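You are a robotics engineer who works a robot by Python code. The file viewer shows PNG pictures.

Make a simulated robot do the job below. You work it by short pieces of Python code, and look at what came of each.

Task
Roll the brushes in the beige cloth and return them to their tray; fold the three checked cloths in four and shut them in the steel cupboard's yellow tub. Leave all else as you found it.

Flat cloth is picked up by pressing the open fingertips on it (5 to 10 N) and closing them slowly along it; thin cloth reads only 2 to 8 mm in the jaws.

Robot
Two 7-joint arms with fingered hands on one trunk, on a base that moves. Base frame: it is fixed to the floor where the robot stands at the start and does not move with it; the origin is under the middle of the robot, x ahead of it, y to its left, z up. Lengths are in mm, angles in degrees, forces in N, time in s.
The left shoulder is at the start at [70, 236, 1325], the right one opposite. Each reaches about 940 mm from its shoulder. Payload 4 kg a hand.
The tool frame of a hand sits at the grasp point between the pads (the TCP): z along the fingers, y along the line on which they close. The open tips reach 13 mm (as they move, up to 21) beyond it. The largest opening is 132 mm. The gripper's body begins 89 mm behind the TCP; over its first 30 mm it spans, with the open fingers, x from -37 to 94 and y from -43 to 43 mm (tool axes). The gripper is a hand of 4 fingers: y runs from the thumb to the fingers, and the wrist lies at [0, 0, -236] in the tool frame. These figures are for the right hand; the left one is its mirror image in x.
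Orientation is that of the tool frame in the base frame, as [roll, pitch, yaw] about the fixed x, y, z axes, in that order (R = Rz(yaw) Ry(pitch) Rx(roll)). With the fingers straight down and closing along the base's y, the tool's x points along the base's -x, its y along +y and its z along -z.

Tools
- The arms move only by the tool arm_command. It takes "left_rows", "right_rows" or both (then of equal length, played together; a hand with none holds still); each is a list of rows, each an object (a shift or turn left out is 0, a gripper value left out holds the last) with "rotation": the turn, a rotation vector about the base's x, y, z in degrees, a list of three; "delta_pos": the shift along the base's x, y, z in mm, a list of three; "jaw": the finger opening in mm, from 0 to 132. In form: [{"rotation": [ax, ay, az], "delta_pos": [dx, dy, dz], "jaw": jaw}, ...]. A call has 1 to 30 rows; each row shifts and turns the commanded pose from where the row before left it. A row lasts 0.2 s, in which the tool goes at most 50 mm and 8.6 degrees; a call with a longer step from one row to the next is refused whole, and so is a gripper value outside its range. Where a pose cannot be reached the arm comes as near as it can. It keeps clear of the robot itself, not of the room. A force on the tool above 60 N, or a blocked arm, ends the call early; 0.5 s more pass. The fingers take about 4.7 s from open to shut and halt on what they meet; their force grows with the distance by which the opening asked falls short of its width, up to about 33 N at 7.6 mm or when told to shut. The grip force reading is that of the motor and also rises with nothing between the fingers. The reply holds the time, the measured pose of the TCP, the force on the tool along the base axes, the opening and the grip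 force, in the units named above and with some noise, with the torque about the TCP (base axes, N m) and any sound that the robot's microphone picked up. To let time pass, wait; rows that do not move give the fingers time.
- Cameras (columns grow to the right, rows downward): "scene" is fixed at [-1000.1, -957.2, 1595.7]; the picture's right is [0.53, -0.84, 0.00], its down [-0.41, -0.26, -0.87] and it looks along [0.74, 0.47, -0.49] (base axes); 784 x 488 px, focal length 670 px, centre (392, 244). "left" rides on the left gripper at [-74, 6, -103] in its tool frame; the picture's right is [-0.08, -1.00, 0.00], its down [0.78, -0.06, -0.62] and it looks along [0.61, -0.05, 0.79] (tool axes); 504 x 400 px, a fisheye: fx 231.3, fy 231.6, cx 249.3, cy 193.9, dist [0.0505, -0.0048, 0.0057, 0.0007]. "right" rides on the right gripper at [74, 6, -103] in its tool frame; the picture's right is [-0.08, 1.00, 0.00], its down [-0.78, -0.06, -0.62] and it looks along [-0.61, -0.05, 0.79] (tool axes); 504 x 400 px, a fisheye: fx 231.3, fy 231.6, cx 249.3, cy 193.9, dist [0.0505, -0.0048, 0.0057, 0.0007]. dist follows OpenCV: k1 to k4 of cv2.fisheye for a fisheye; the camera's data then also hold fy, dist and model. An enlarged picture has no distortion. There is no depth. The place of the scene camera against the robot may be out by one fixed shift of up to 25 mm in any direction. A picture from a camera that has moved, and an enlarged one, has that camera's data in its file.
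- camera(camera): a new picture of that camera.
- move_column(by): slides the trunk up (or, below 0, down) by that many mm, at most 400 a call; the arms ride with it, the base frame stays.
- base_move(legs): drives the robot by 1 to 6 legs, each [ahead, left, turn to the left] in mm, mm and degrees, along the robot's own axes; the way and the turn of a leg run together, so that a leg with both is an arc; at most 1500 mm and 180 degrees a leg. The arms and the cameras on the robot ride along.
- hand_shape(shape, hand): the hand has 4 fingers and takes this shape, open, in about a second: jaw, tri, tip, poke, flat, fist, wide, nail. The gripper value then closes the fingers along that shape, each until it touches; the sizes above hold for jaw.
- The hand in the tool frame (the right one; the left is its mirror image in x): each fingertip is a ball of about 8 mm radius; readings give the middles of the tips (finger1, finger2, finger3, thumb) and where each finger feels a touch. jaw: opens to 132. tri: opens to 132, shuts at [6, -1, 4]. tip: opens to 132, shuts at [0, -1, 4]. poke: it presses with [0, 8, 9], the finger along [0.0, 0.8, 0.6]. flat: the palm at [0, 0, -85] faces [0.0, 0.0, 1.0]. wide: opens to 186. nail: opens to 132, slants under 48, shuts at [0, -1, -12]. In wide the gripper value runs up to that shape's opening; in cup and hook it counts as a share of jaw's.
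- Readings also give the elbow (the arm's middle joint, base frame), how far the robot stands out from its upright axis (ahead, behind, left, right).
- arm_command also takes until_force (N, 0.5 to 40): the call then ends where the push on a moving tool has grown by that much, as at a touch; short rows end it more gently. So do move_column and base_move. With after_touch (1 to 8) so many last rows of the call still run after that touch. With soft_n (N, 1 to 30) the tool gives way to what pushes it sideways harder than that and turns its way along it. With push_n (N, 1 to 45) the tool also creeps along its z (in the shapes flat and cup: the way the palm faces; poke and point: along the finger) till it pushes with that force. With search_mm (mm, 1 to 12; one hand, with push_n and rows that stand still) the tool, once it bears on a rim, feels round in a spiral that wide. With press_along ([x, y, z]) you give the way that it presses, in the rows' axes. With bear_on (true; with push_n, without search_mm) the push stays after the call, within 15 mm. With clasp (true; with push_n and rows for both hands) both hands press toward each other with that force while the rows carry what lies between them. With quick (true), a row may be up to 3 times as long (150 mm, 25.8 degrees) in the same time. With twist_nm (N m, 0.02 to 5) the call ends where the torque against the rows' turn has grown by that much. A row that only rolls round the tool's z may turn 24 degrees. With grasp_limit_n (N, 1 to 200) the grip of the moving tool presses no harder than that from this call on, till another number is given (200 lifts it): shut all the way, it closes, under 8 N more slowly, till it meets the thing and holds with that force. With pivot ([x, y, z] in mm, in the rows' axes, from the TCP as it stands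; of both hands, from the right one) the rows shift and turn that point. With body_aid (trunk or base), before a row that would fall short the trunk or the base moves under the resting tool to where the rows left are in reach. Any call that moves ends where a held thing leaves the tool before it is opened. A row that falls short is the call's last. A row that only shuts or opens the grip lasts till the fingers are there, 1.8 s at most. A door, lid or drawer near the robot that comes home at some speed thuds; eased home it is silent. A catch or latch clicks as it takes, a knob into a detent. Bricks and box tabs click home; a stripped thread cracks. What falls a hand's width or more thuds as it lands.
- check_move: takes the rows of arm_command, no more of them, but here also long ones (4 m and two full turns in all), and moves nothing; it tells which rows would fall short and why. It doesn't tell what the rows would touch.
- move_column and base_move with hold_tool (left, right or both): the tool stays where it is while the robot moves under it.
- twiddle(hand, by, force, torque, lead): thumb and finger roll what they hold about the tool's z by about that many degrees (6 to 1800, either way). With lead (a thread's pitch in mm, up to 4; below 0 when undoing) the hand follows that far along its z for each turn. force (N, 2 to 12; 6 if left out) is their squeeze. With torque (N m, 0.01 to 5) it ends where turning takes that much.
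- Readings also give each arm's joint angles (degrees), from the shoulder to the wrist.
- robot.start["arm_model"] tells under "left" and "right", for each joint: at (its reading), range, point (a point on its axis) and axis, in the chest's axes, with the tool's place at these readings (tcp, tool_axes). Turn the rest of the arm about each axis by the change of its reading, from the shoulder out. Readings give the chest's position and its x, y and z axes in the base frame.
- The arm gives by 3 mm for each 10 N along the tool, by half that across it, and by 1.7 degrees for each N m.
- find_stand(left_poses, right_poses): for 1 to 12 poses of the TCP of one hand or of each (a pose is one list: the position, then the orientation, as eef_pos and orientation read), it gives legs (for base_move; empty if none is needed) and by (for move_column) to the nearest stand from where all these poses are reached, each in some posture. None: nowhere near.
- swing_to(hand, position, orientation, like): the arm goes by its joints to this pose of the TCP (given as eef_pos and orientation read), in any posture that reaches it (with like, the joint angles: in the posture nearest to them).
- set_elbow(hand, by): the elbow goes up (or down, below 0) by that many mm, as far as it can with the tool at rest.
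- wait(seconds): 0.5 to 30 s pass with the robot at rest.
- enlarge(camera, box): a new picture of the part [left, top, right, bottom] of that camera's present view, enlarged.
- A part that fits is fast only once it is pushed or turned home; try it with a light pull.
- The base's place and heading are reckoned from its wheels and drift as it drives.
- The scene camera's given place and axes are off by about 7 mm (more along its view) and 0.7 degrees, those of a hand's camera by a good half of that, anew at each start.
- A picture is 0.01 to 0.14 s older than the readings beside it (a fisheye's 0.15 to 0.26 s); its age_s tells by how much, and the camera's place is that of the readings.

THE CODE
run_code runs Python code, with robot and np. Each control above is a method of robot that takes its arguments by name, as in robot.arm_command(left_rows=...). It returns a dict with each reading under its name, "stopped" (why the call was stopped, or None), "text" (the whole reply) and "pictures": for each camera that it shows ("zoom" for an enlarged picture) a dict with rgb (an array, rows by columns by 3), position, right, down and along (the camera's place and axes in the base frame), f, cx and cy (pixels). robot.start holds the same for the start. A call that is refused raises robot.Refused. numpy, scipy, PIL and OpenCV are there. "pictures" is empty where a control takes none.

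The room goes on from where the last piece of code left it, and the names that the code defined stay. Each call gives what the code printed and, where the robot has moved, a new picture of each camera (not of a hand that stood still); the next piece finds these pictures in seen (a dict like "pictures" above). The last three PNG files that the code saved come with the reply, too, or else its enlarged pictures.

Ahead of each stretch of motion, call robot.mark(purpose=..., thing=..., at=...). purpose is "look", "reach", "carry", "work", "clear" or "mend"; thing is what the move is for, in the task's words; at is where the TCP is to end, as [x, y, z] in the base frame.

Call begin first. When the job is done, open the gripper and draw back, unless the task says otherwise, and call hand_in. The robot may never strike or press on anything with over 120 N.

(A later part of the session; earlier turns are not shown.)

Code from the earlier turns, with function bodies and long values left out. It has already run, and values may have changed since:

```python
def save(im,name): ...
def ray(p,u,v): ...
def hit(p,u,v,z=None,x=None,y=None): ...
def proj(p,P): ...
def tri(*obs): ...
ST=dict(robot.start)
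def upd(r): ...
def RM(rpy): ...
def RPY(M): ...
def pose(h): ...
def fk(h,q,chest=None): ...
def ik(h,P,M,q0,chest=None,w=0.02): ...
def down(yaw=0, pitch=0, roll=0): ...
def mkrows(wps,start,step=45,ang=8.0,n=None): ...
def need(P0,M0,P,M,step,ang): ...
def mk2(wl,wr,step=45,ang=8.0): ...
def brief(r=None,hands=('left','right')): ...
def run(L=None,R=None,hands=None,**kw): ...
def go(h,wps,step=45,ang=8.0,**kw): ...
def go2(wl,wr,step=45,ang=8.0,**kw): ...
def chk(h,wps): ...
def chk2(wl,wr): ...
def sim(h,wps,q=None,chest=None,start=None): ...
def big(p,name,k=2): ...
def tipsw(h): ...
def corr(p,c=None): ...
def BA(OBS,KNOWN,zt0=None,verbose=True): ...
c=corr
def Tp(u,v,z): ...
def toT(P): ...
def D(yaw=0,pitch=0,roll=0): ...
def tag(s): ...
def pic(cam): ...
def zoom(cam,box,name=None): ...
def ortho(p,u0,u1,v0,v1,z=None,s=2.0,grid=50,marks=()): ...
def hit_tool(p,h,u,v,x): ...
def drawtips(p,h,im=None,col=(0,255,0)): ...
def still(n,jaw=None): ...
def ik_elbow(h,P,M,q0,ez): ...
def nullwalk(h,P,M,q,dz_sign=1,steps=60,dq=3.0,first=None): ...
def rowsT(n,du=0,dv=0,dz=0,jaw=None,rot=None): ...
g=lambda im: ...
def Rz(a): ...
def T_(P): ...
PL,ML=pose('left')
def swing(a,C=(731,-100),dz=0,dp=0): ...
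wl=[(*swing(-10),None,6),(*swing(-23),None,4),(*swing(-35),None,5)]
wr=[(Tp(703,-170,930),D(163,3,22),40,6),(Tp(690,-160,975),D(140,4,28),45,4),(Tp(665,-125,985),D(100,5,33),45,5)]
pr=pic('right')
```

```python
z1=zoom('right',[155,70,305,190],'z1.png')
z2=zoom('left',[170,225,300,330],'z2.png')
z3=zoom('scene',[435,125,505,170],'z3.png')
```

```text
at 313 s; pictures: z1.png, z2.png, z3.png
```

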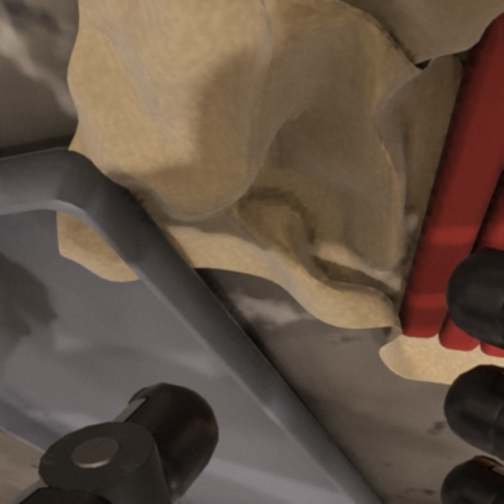

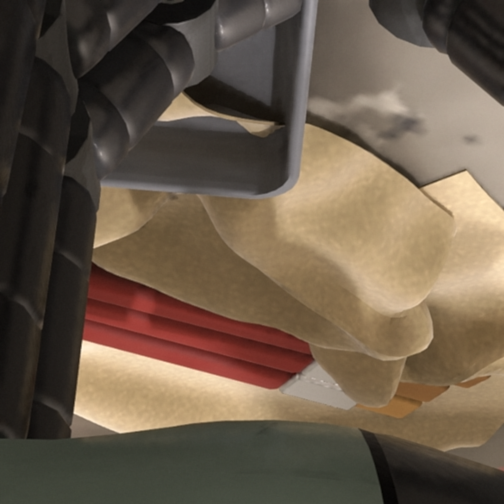

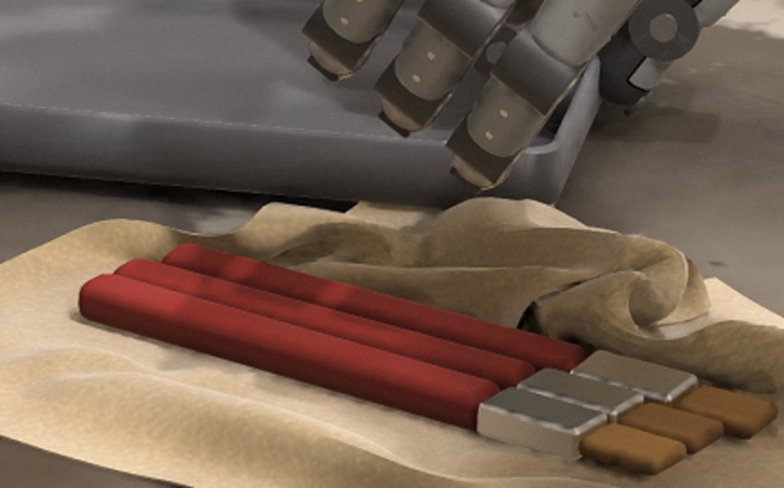

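```python
w=[(Tp(676,-95,965),D(98,6,26),30,8),(Tp(679,-83,942),D(97,5,21),30,7)]
r=chk('right',w+[(Tp(679,-83,920),D(97,5,21),30),(Tp(700,-58,975),D(100,22,36),0)])
q=sim('right',w+[(Tp(700,-58,975),D(100,22,36),0)])
def segd(a0,a1,b0,b1):
    t=np.linspace(0,1,30)[:,None];A=a0+t*(a1-a0);B=b0+t*(b1-b0)
    return np.linalg.norm(A[:,None]-B[None],axis=2).min()
PL,ML=pose('left'); WL=PL-236*ML[:,2]; EL=np.array(ST['left_elbow'])
for P,M in [(Tp(679,-83,920),D(97,5,21)),(Tp(700,-58,975),D(100,22,36)),(Tp(700,-58,1000),D(100,22,40))]:
    W=P-236*M[:,2]
    print('hand-forearm',segd(P-90*M[:,2],W,EL,WL).round(),'hand-hand',segd(P-60*M[:,2],W,PL-60*ML[:,2],WL).round())
```

```text
every row is in reach
right fingertips at the last pose, as now bent (base frame): [[670.0, -158.0, 947.0], [664.0, -139.0, 958.0], [658.0, -119.0, 969.0], [719.0, -137.0, 988.0]]
right [ 660. -176.  965.] [  74.   12. -103.   73.  -44.   -2.  -41.] 0.0 0.0 elbow [ 452. -517. 1346.]
right [ 664. -164.  942.] [  74.    5. -105.   64.  -48.   -1.  -39.] 0.0 0.0 elbow [ 459. -474. 1341.]
right [ 688. -142.  975.] [  71.   15. -106.   79.  -23.  -11.  -53.] 0.0 0.0 elbow [ 441. -535. 1328.]
hand-forearm 125.0 hand-hand 136.0
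hand-forearm 144.0 hand-hand 127.0
hand-forearm 135.0 hand-hand 127.0
at 313 s; pictures: scene
```

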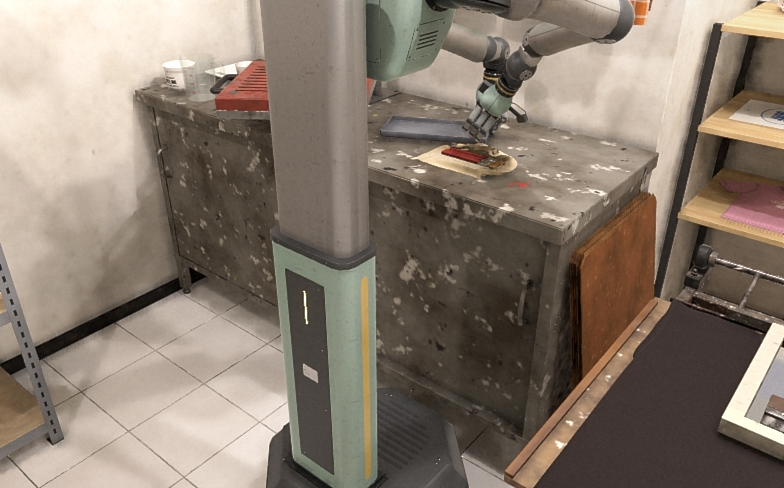

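```python
robot.mark(purpose='mend',thing='beige cloth caught in the tray',at=Tp(679,-83,920).tolist())
r=upd(robot.hand_shape(shape='tip',hand='right')); brief(r,['right'])
w=[(Tp(670,-105,975),D(99,3,28),30,10),(Tp(679,-84,945),D(97,0,21),30,8)]
r=go('right',w)
print([T_(p) for p in tipsw('right')])
pr=pic('right'); big(pr,'r.png')
z3=zoom('scene',[425,110,525,175],'z3.png')
save(ortho(pr,560,780,-200,40,z=908,s=3,marks=[T_(p) for p in tipsw('right')]),'o.png')
```

```text
r p [644.6, -206.7, 982.6] o [-168.0, 31.2, -82.1] F [-0.4, 0.1, 0.0] op 132.0 g 0.1 q [74, 22, -102, 82, -40, 1, -45]
  > stops so far: 1, the hardest at 64 N
r p [664.1, -163.4, 944.9] o [-177.4, 21.0, -89.3] F [-0.5, 0.7, -0.5] op 30.2 g 0.1 q [74, 2, -105, 59, -51, 6, -40]
  > right joints allow a turn about the tool's z of: [270.0, -160.0]
  > stops so far: 1, the hardest at 64 N
[array([ 580.9, -119.6,  943.7]), array([656. , -83.3, 939.2]), array([574.7, -78.2, 960.2]), array([704.2, -77.8, 941.7])]
at 317 s; pictures: scene, right, r.png, z3.png, o.png
```

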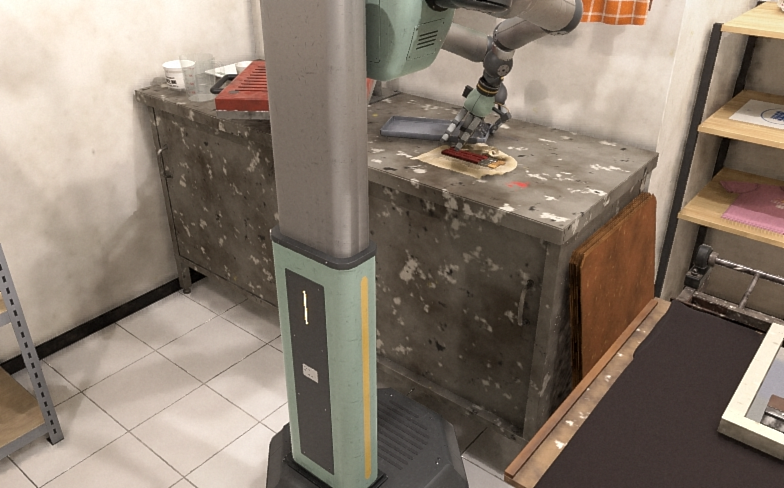

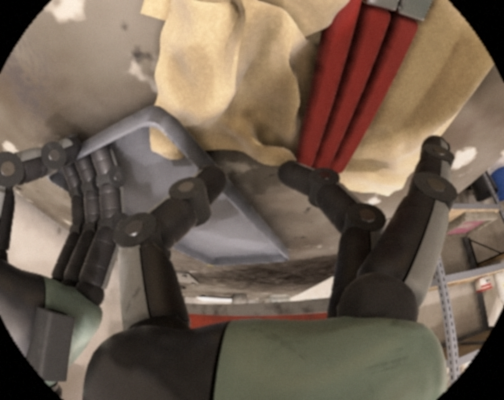

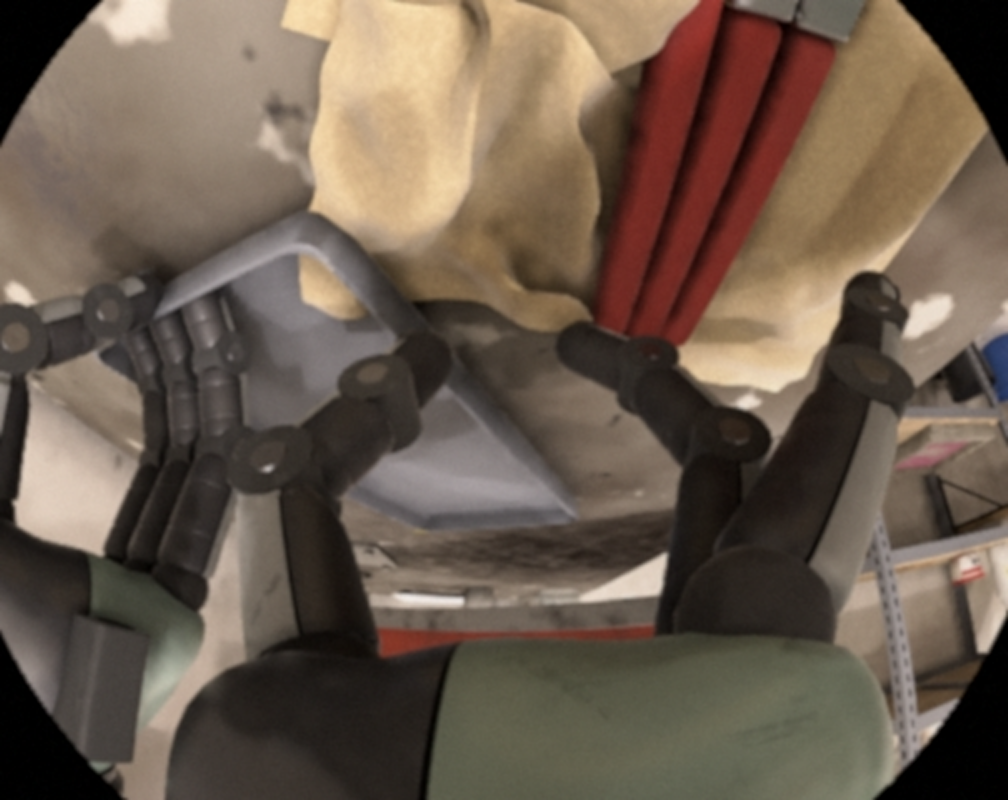

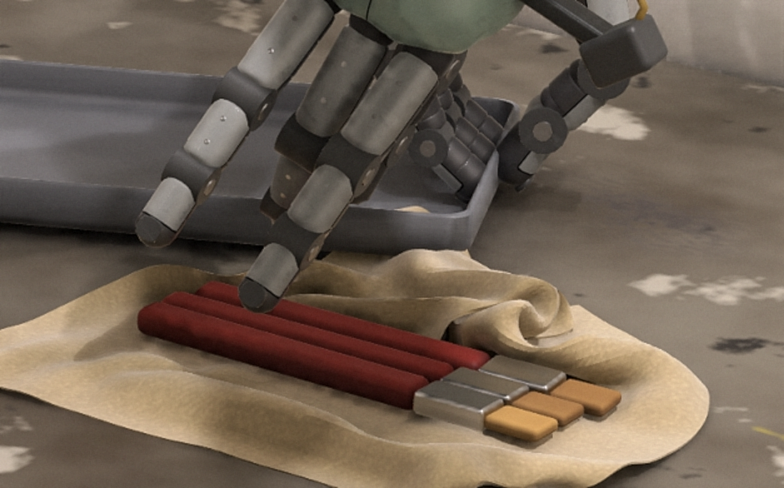

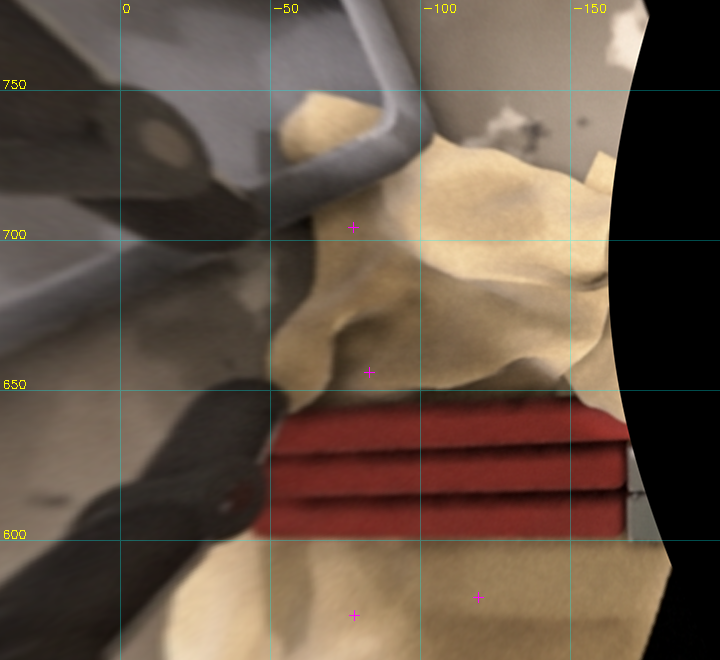

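```python
w=[(Tp(677,-83,930),D(84,0,20),27,3),(Tp(677,-83,915),D(84,0,20),27,4)]
r=go('right',w,until_force=4)
print(T_(pose('right')[0]),[T_(p) for p in tipsw('right')]); print([ (k,v) for k,v in ST.items() if 'touch' in k or 'feel' in k])
r=run(R=still(3),push_n=6)
print(T_(pose('right')[0]),[T_(p) for p in tipsw('right')]); print([ (k,v) for k,v in ST.items() if 'touch' in k or 'feel' in k])
pr=pic('right'); big(pr,'r.png')
```

```text
STOPPED: stopped in row 7 (right hand): the force on the tool changed by as much as was asked; the commanded pose now lies on the row's line, as far along as the tool got
r p [662.0, -164.1, 919.0] o [177.8, 19.7, -103.4] F [-0.1, -0.2, 0.9] op 27.0 g 0.0 q [71, 0, -103, 53, -52, 3, -31]
  > right joints allow a turn about the tool's z of: [270.0, -180.0]
  > stops so far: 1, the hardest at 64 N
  > stopped in row 7 (right hand): the force on the tool changed by as much as was asked; the commanded pose now lies on the row's line, as far along as the tool got
[676.9 -83.4 919. ] [array([573.5, -98.3, 924.8]), array([656.7, -79.7, 915.5]), array([579.3, -54.8, 940.3]), array([700.3, -84.1, 915.3])]
[('left_touch', [[-22.7, -2.3, 4.5], [-0.3, -2.7, 2.6], [23.7, -2.9, 4.6], [-0.3, -6.4, 2.7]]), ('right_touch', [None, None, None, [5.8, -25.9, 13.4]])]
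r p [663.5, -163.9, 918.7] o [178.1, 19.7, -103.4] F [-1.0, -1.5, 6.4] op 25.5 g 0.0 q [70, 0, -103, 53, -52, 3, -31]
  > right joints allow a turn about the tool's z of: [270.0, -180.0]
  > stops so far: 1, the hardest at 64 N
[678.4 -83.  918.7] [array([575. , -97.7, 924. ]), array([658.2, -79.3, 915.1]), array([580.7, -54.2, 939.5]), array([700.1, -84.5, 914.5])]
[('left_touch', [[-23.7, -1.9, 4.0], [0.2, -1.5, 3.1], [23.3, -3.2, 3.6], [-0.3, -4.6, 2.8]]), ('right_touch', [None, None, None, [5.8, -23.1, 13.8]])]
at 320 s; pictures: scene, right, r.png
```

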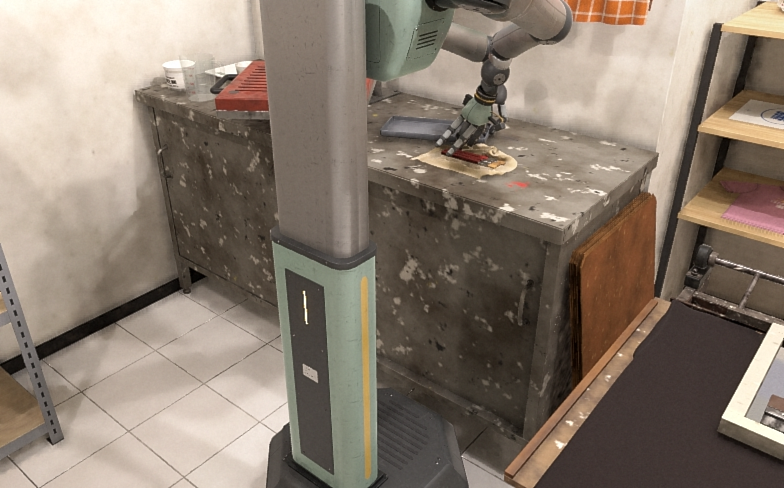

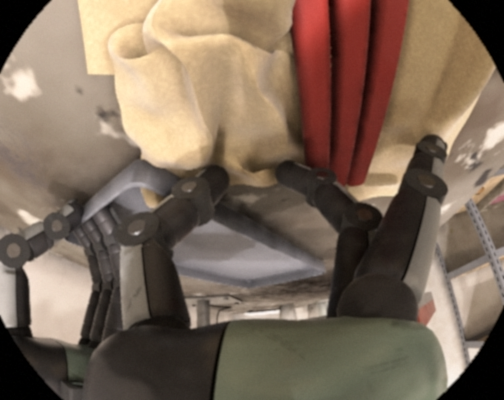

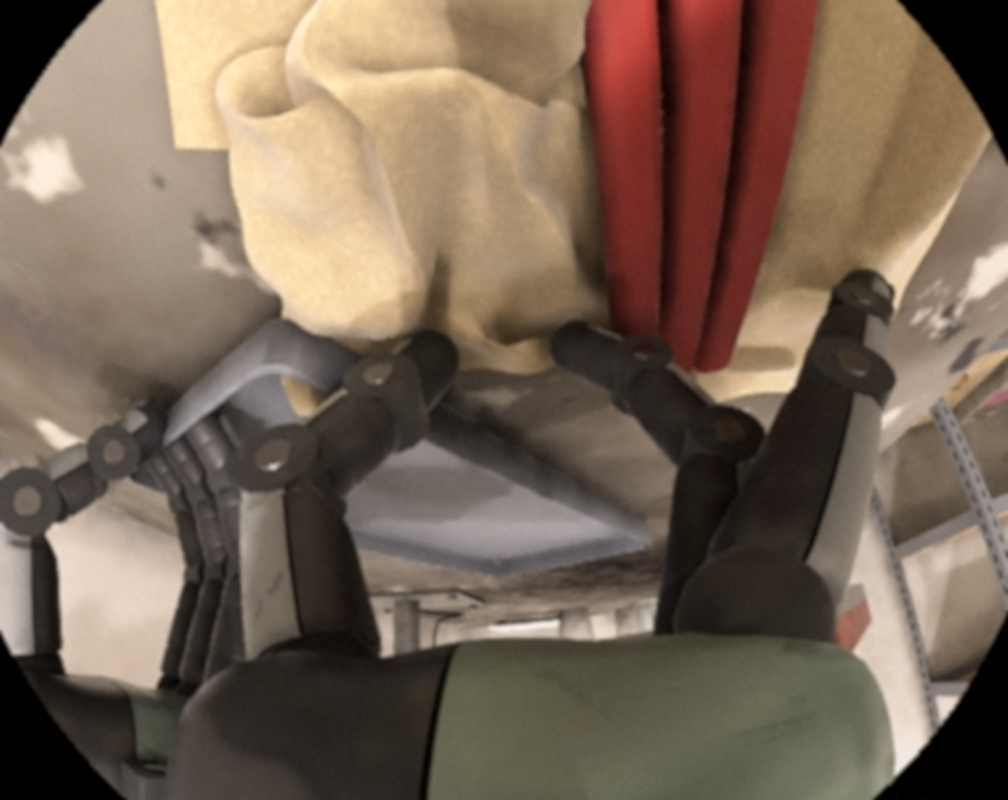

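```python
P,M=pose('right')
rows=mkrows([(P+Tp(0,0,-1.5),D(84,4,20),None,2)],(P,M))+still(2)
r=run(R=rows,push_n=8)
print(T_(pose('right')[0]),[T_(p) for p in tipsw('right')],ST['right_touch'])
rows=[{"delta_pos":[0,0,0],"rotation":[0,0,0],"jaw":j} for j in (21,16,11,6,0,0,0,0)]
r=run(R=rows,push_n=8)
print(T_(pose('right')[0]),[T_(p) for p in tipsw('right')],ST['right_touch'])
pr=pic('right'); big(pr,'r.png')
z2=zoom('left',[170,225,300,330],'z2.png')
```

```text
r p [661.9, -162.6, 917.8] o [-178.5, 20.3, -101.8] F [-0.9, -0.2, 6.6] op 27.2 g 0.0 q [70, 2, -103, 58, -50, -1, -30]
  > right joints allow a turn about the tool's z of: [270.0, -170.0]
  > stops so far: 1, the hardest at 64 N
[676.6 -81.9 917.8] [array([573.2, -97.4, 917.2]), array([656.7, -78.3, 913.1]), array([577.7, -54. , 933.1]), array([700.3, -83. , 914.4])] [None, [4.6, 20.7, 13.0], None, [6.3, -25.7, 15.0]]
r p [661.9, -162.3, 916.7] o [-178.9, 20.1, -102.0] F [-1.0, -0.7, 9.7] op 10.5 g 32.9 q [70, 2, -103, 57, -50, -1, -30]
  > right joints allow a turn about the tool's z of: [270.0, -170.0]
  > stops so far: 1, the hardest at 64 N
[676.6 -81.6 916.7] [array([586.2, -95.8, 909.8]), array([671.4, -80.6, 915.9]), array([601.5, -52. , 920.3]), array([689.1, -81.8, 915.3])] [[25.2, 88.4, 3.9], None, [-21.7, 75.1, 8.8], [6.3, -13.6, 13.6]]
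at 324 s; pictures: scene, right, r.png, z2.png
```

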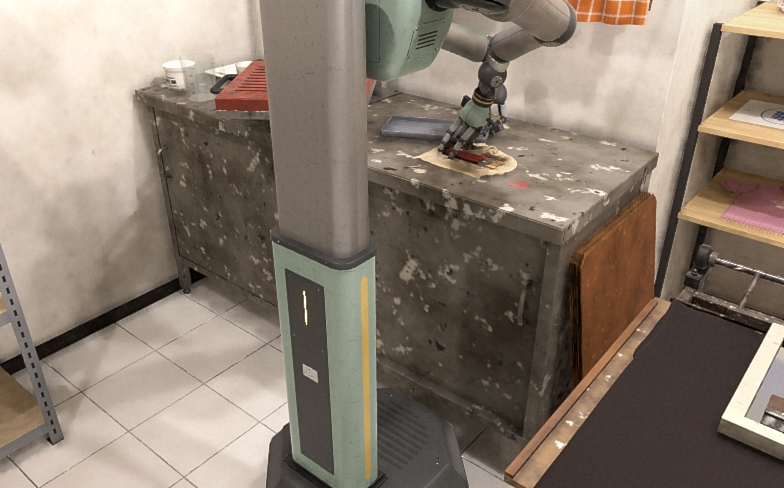

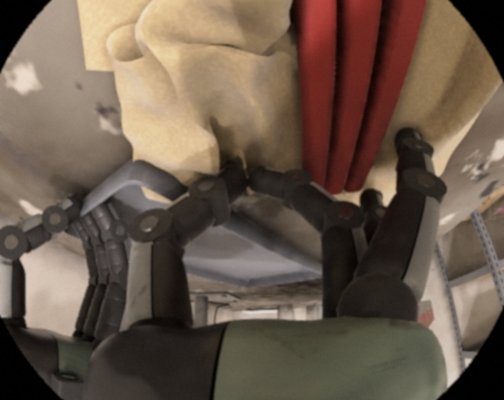

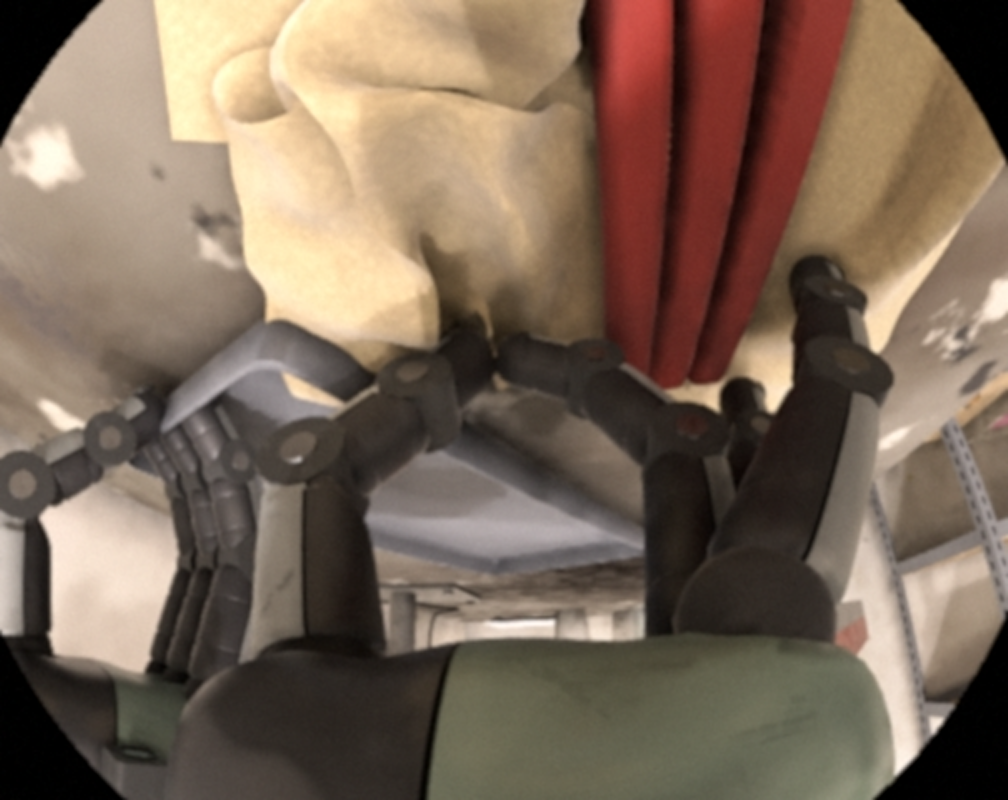

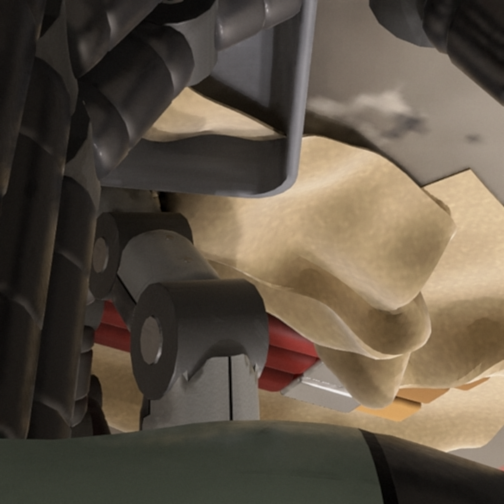

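```python
r=go('right',[(Tp(678,-80,926),D(88,-6,21),None,2),(Tp(680,-74,936),D(92,-4,24),None,3)],until_force=6)
print(T_(pose('right')[0]),[T_(p) for p in tipsw('right')],ST['right_touch'])
pr=pic('right'); big(pr,'r.png')
z2=zoom('left',[170,225,300,330],'z2.png')
z3=zoom('scene',[425,110,525,175],'z3.png')
```

```text
r p [667.2, -155.4, 932.5] o [177.1, 24.0, -96.7] F [0.0, -0.2, 0.0] op 8.8 g 14.7 q [72, 0, -103, 50, -52, 11, -39]
  > right joints allow a turn about the tool's z of: [270.0, -170.0]
  > stops so far: 1, the hardest at 64 N
[681.  -74.1 932.5] [array([604. , -95.3, 922.9]), array([676. , -72.3, 930.5]), array([603.9, -53.5, 941.9]), array([693.3, -72.7, 930.4])] [[25.2, 88.4, 3.9], None, [-21.7, 75.1, 8.8], [6.3, -13.6, 13.6]]
at 325 s; pictures: scene, right, r.png, z2.png, z3.png
```

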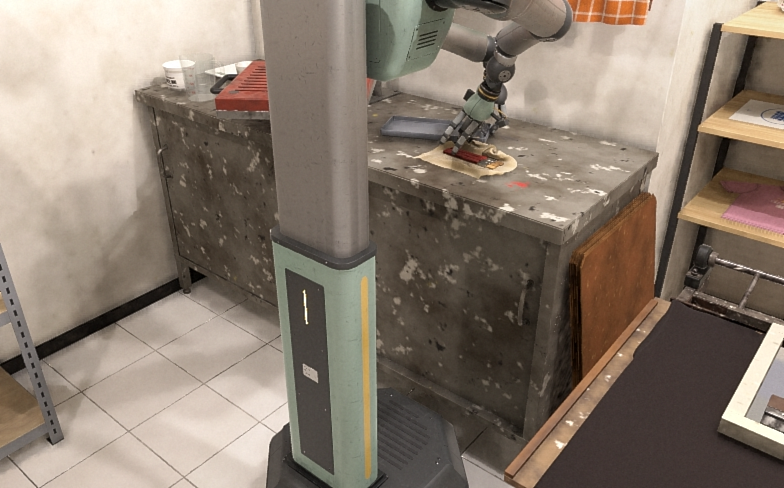

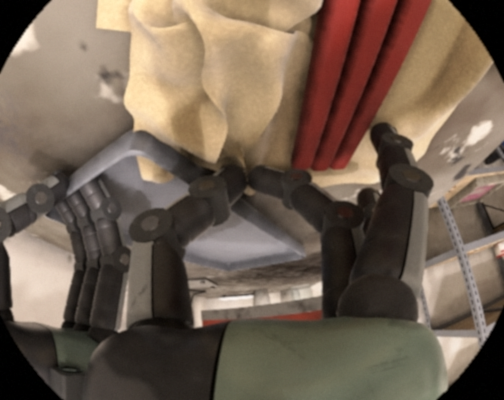

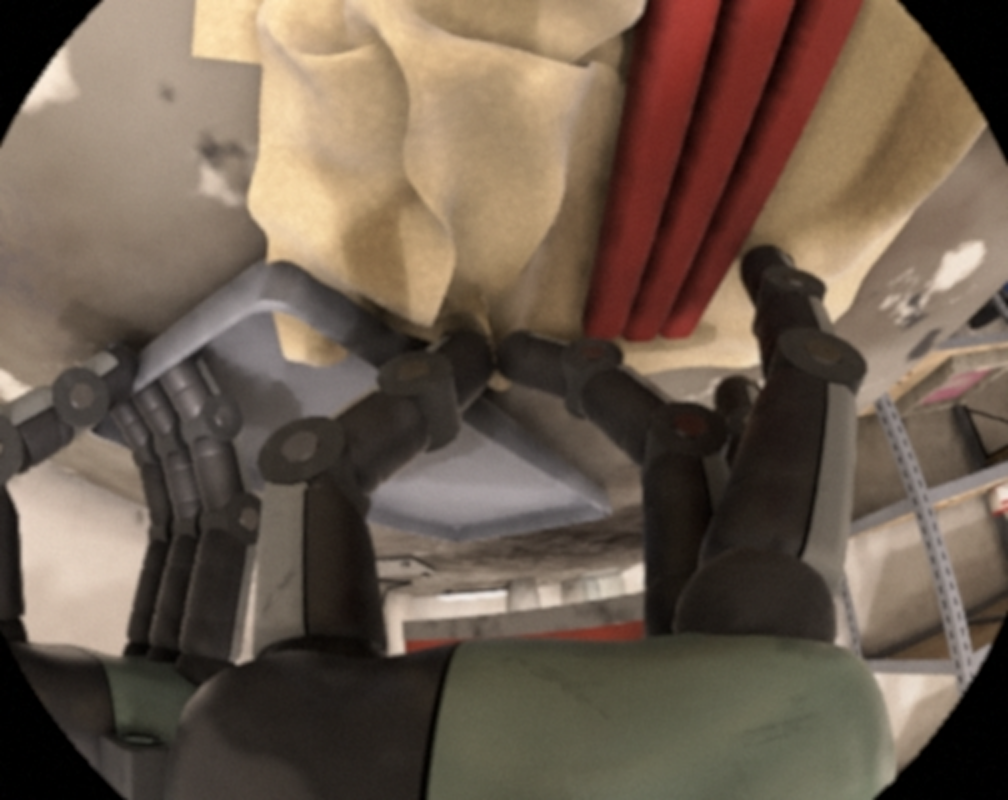

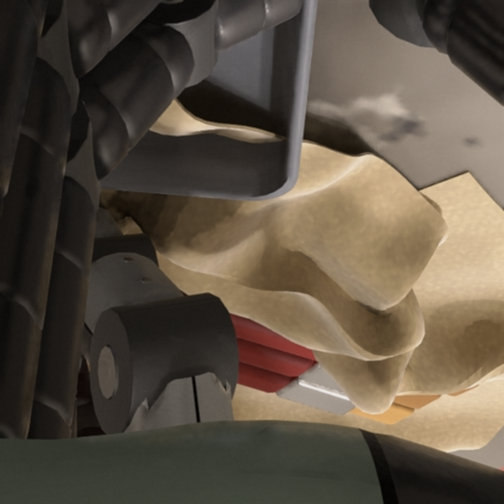

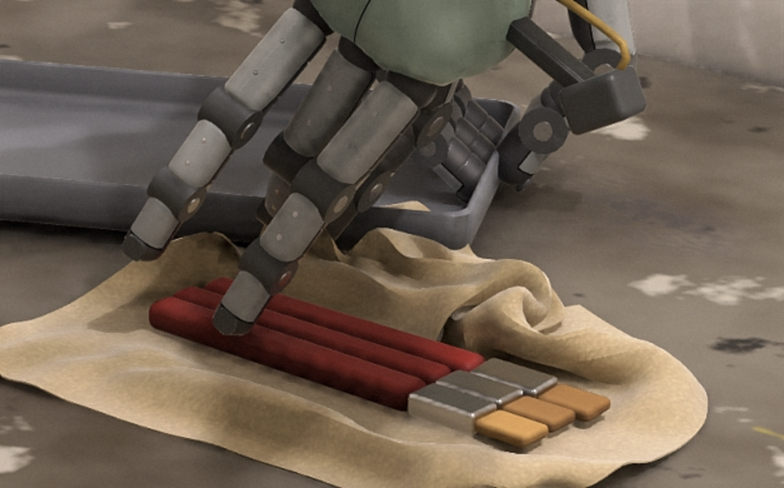

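```python
w=[(Tp(692,-62,945),D(95,4,30),None,3),(Tp(704,-52,960),D(98,12,35),None,3),(Tp(708,-48,985),D(100,18,38),None,5)]
r=go('right',w,until_force=6)
brief(None,['left'])
print(T_(pose('right')[0]),[T_(p) for p in tipsw('right')])
pr=pic('right'); big(pr,'r.png')
z2=zoom('left',[150,205,300,330],'z2.png')
z3=zoom('scene',[425,110,525,175],'z3.png')
```

```text
STOPPED: stopped in row 9 (right hand): the force on the tool changed by as much as was asked; the commanded pose now lies on the row's line, as far along as the tool got
r p [692.8, -136.3, 963.6] o [-157.4, 31.9, -76.6] F [0.5, -0.1, 0.9] op 6.2 g 32.7 q [70, 11, -102, 70, -31, -2, -51]
  > right joints allow a turn about the tool's z of: [280.0, -150.0]
  > stops so far: 1, the hardest at 64 N
  > stopped in row 9 (right hand): the force on the tool changed by as much as was asked; the commanded pose now lies on the row's line, as far along as the tool got
l p [792.2, -175.6, 925.2] o [178.3, -0.7, -164.0] F [-0.3, 0.2, -1.1] op 1.5 g 33.5 q [57, -12, -5, 17, 15, -76, 112]
[704.2 -52.1 963.6] [array([638.7, -79.2, 923.7]), array([702.7, -51.8, 961.6]), array([625.6, -41.8, 947.7]), array([711.6, -50.4, 965.2])]
at 329 s; pictures: scene, right, r.png, z2.png, z3.png
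```

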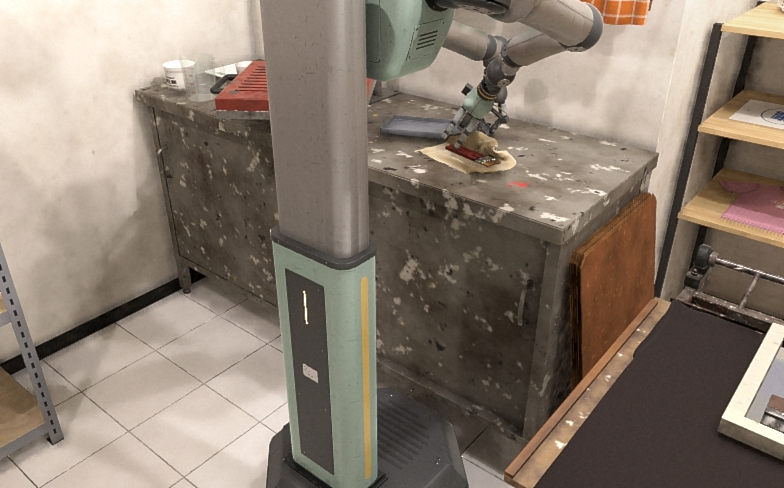

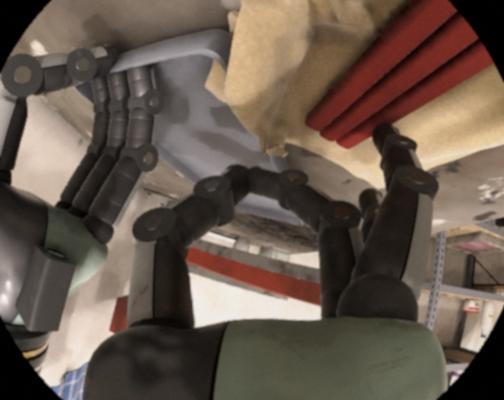

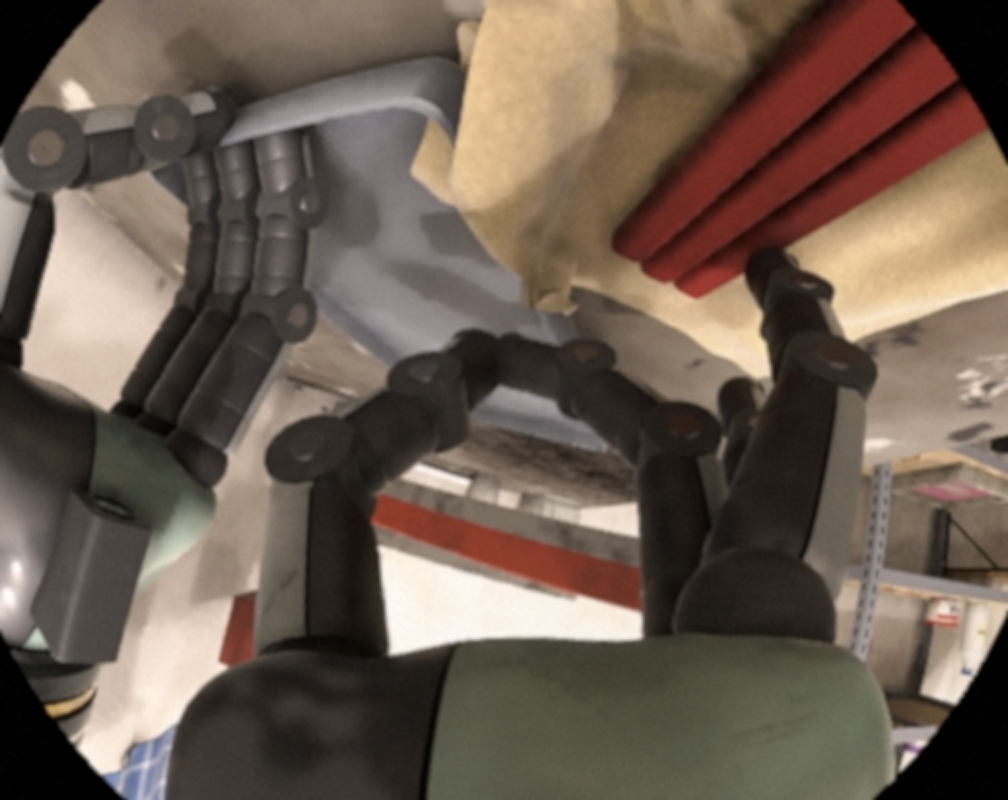

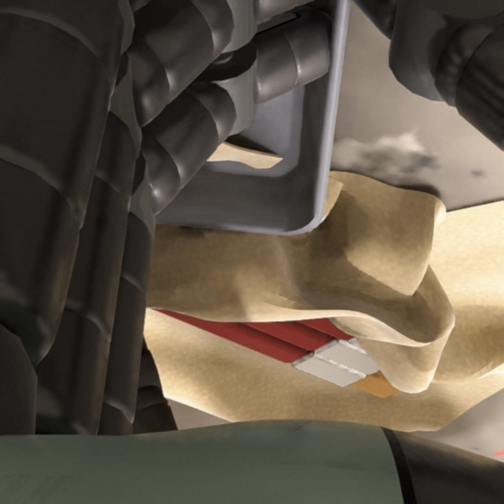

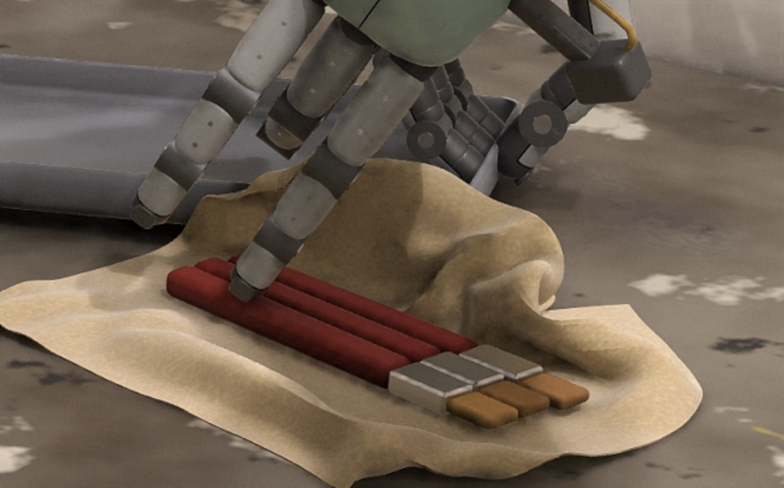

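```python
z1=zoom('right',[185,10,305,165],'z1.png')
z2=zoom('left',[185,225,265,290],'z2.png')
z3=zoom('scene',[440,120,500,160],'z3.png')
```

```text
at 329 s; pictures: z1.png, z2.png, z3.png
```

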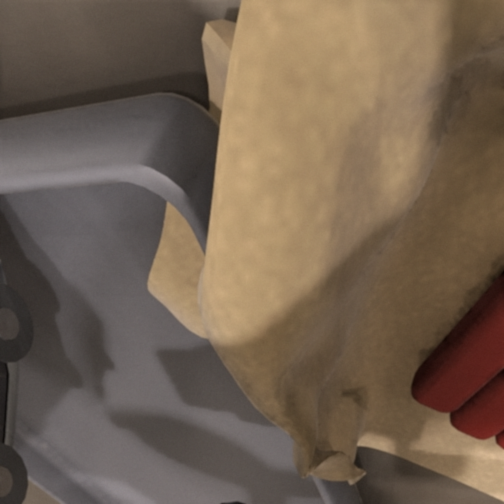

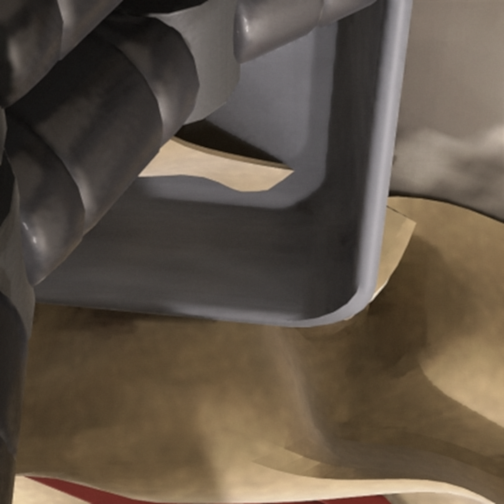

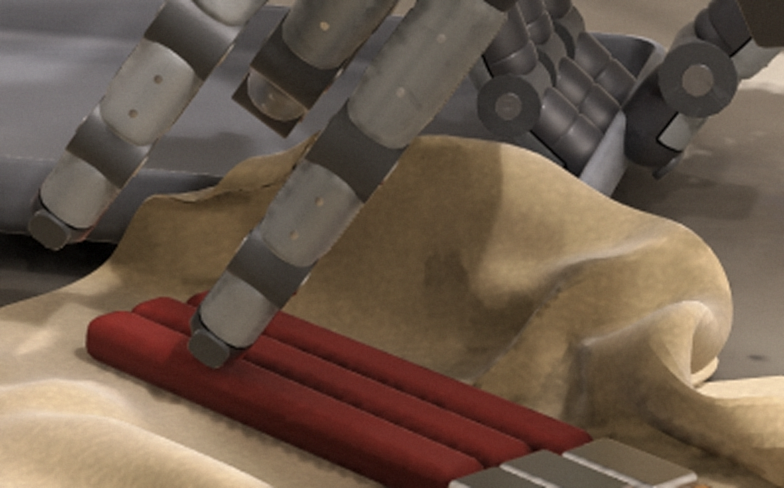

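```python
z=zoom('scene',[390,110,530,195],'z.png')
save(ortho(z,440,800,-320,120,z=905,s=2),'o.png')
print('F0',tri((c(z1),149,287),(c(z2),150,125)))
for nm,(u,v) in dict(cross=(292,170),rimc=(345,318),rim_near=(40,300),basec=(322,195)).items():
    print('L',nm,[T_(hit(c(z2),u,v,z=zz)) for zz in (910,917,924,930,937)])
for nm,(u,v) in dict(tip=(149,287),rimc=(160,180),crumple=(330,465)).items():
    print('R',nm,[T_(hit(c(z1),u,v,z=zz)) for zz in (917,924,930,937,945)])
```

```text
F0 (array([ 728. , -164. ,  923.1]), [3.9, 3.9])
L cross [array([ 731.7, -101.7,  910. ]), array([740.3, -98.6, 917. ]), array([748.8, -95.4, 924. ]), array([756.1, -92.7, 930. ]), array([764.6, -89.6, 937. ])]
L rimc [array([ 702.6, -124.1,  910. ]), array([ 712.8, -119.6,  917. ]), array([ 723.1, -115.2,  924. ]), array([ 731.9, -111.3,  930. ]), array([ 742.1, -106.8,  937. ])]
L rim_near [array([683. , -80.8, 910. ]), array([694.3, -79. , 917. ]), array([705.8, -77.1, 924. ]), array([715.6, -75.5, 930. ]), array([727. , -73.5, 937. ])]
L basec [array([ 728.7, -107.7,  910. ]), array([ 737.5, -104.3,  917. ]), array([ 746.2, -100.7,  924. ]), array([753.6, -97.8, 930. ]), array([762.3, -94.3, 937. ])]
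R tip [array([744.5, -62.9, 917. ]), array([740.9, -71.5, 924. ]), array([737.7, -78.9, 930. ]), array([734. , -87.5, 937. ]), array([729.9, -97.4, 945. ])]
R rimc [array([738.6, -90.6, 917. ]), array([735.4, -97.1, 924. ]), array([ 732.7, -102.6,  930. ]), array([ 729.5, -109.1,  937. ]), array([ 725.8, -116.3,  945. ])]
R crumple [array([691.9,  -7.2, 917. ]), array([692.3, -20.3, 924. ]), array([692.8, -31.4, 930. ]), array([693.3, -44.4, 937. ]), array([693.9, -59.4, 945. ])]
at 329 s; pictures: z.png, o.png
```

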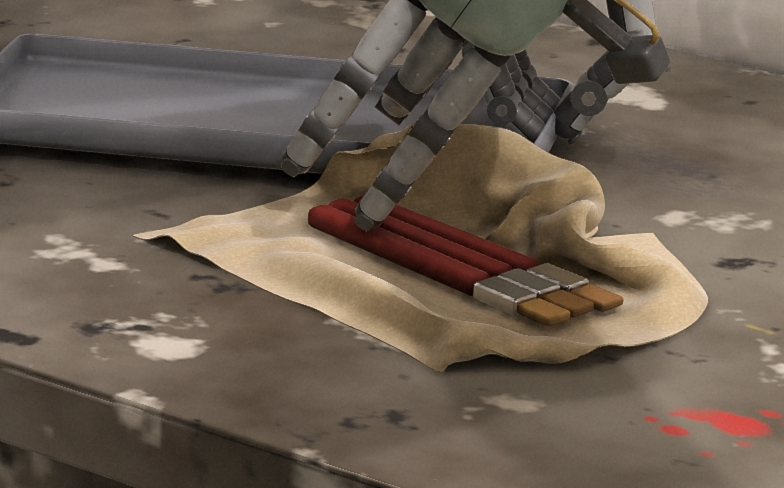

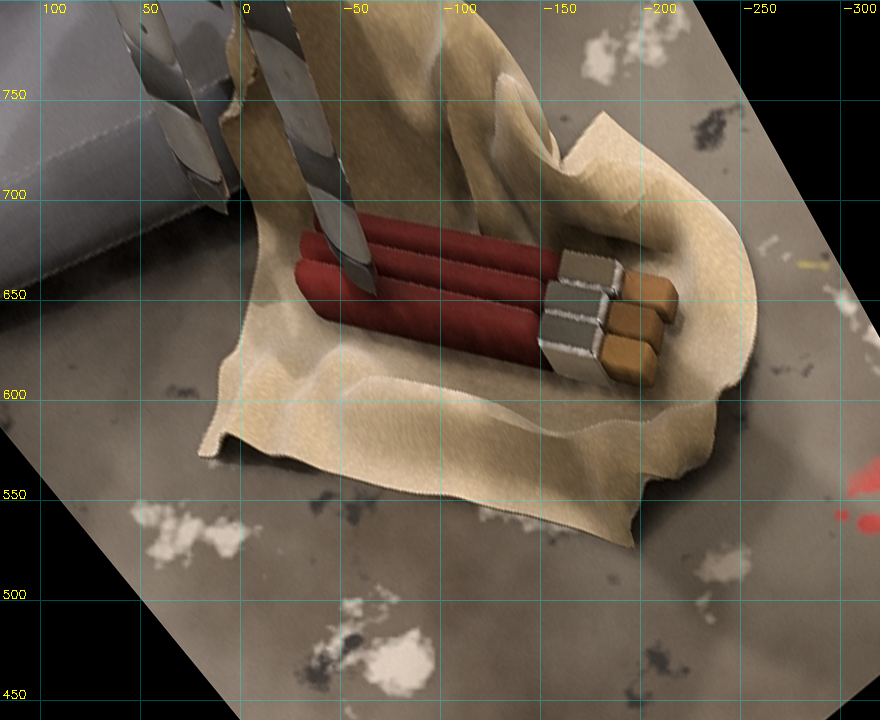

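```python
w=[(Tp(670,-40,975),D(95,0,28),None,2),(Tp(612,-22,950),D(90,-7,22),None,3),(Tp(600,-18,930),D(90,-7,20),None,2)]
r=chk('right',w+[(Tp(600,-18,915),D(90,-7,20),None),(Tp(500,-10,915),D(90,-7,20),None)])
q=sim('right',w+[(Tp(500,-10,915),D(90,-7,20),None)])
PL,ML=pose('left'); WL=PL-236*ML[:,2]; EL=np.array(ST['left_elbow'])
for P,M in [(w[0][0],w[0][1]),(w[1][0],w[1][1]),(Tp(500,-10,915),D(90,-7,20))]:
    W=P-236*M[:,2]
    print('hand-forearm',segd(P-90*M[:,2],W,EL,WL).round(),T_(W))
print(T_(EL),T_(WL))
```

```text
right hand would fall short: row 3, 4, 5, 6, 7, 8, 9 (row 3: the arm would meet the other arm; short by 22.0 mm and 5.0 degrees; another posture of the arm reaches the last pose; with body_aid the robot looks for a place from which the rows are in reach)
right fingertips at the last pose, as now bent (base frame): [[405.0, -81.0, 918.0], [491.0, -68.0, 913.0], [411.0, -38.0, 935.0], [506.0, -70.0, 912.0]]
right [ 660. -120.  975.] [ 73.   3. -99.  62. -49.   5. -37.] 0.0 0.0 elbow [ 460. -464. 1341.]
right [605. -95. 950.] [  71.   -3. -100.   59.  -57.    4.  -28.] 0.0 0.0 elbow [ 457. -425. 1329.]
right [593. -90. 930.] [  70.   -6. -101.   57.  -57.    3.  -28.] 0.0 0.0 elbow [ 453. -410. 1321.]
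right [495. -70. 915.] [  65.   -1. -102.   77.  -55.  -10.  -17.] 0.0 0.0 elbow [ 441. -439. 1292.]
hand-forearm 92.0 [ 670.  -150.8 1183.4]
hand-forearm 78.0 [ 638.7 -110.4 1167.2]
hand-forearm 136.0 [ 527.   -90.7 1135.1]
[ 478.2  -23.7 1290.1] [ 812.9  -84.5 1161.1]
at 329 s; pictures: scene
```

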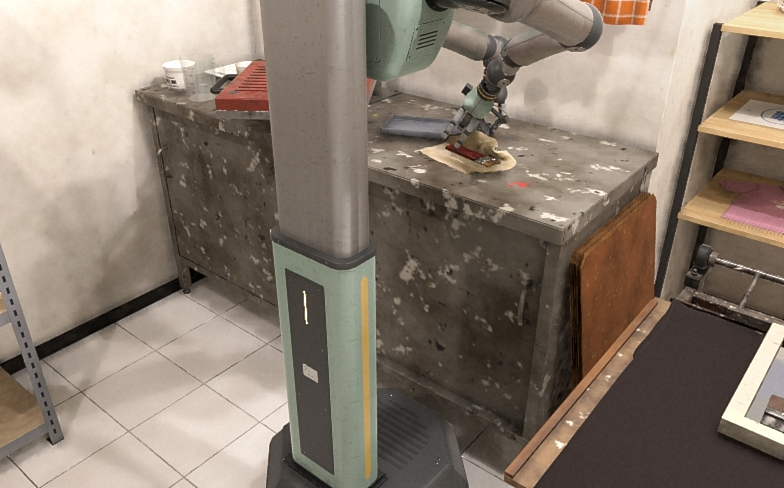

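```python
Mp=D(72,2,37)
w=[(Tp(670,-45,972),D(88,8,38),None,2),(Tp(612,-24,948),Mp,None,3),(Tp(600,-20,928),Mp,None,2)]
r=chk('right',w+[(Tp(600,-20,913),Mp,None),(Tp(500,-10,913),Mp,None)])
if 'every row' in r['text']:
    robot.mark(purpose='mend',thing='beige cloth caught in the tray',at=Tp(505,-10,915).tolist())
    r=go('right',w)
    r=go('right',[(Tp(600,-20,908),Mp,None,5)],until_force=5)
    print(T_(pose('right')[0]),[T_(p) for p in tipsw('right')],ST['right_touch'])
    pr=pic('right'); big(pr,'r.png')
    z=zoom('scene',[390,110,530,195],'z.png')
```

```text
every row is in reach
right fingertips at the last pose, as now bent (base frame): [[406.0, -55.0, 913.0], [491.0, -66.0, 911.0], [422.0, -22.0, 941.0], [506.0, -72.0, 910.0]]
r p [593.9, -91.5, 927.9] o [169.7, 35.7, -117.6] F [-0.1, -0.2, 0.6] op 0.0 g 10.7 q [59, 11, -93, 75, -39, -8, -22]
  > right joints allow a turn about the tool's z of: [240.0, -190.0]
  > stops so far: 1, the hardest at 64 N
STOPPED: stopped in row 5 (right hand): the force on the tool changed by as much as was asked; the commanded pose now lies on the row's line, as far along as the tool got
r p [594.4, -90.9, 917.6] o [169.7, 35.9, -117.6] F [0.0, 0.4, 0.0] op 0.0 g 32.8 q [58, 10, -94, 73, -38, -7, -23]
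  > right joints allow a turn about the tool's z of: [240.0, -190.0]
  > stops so far: 1, the hardest at 64 N
  > stopped in row 5 (right hand): the force on the tool changed by as much as was asked; the commanded pose now lies on the row's line, as far along as the tool got
[601.  -18.8 917.6] [array([515.1, -14.2, 914.8]), array([596.9, -15.9, 914.5]), array([532.9,  20.5, 939.6]), array([606.9, -19.4, 916. ])] [[25.2, 88.4, 3.9], None, [-21.7, 75.1, 8.8], [6.3, -13.6, 13.6]]
at 333 s; pictures: scene, right, r.png, z.png
```

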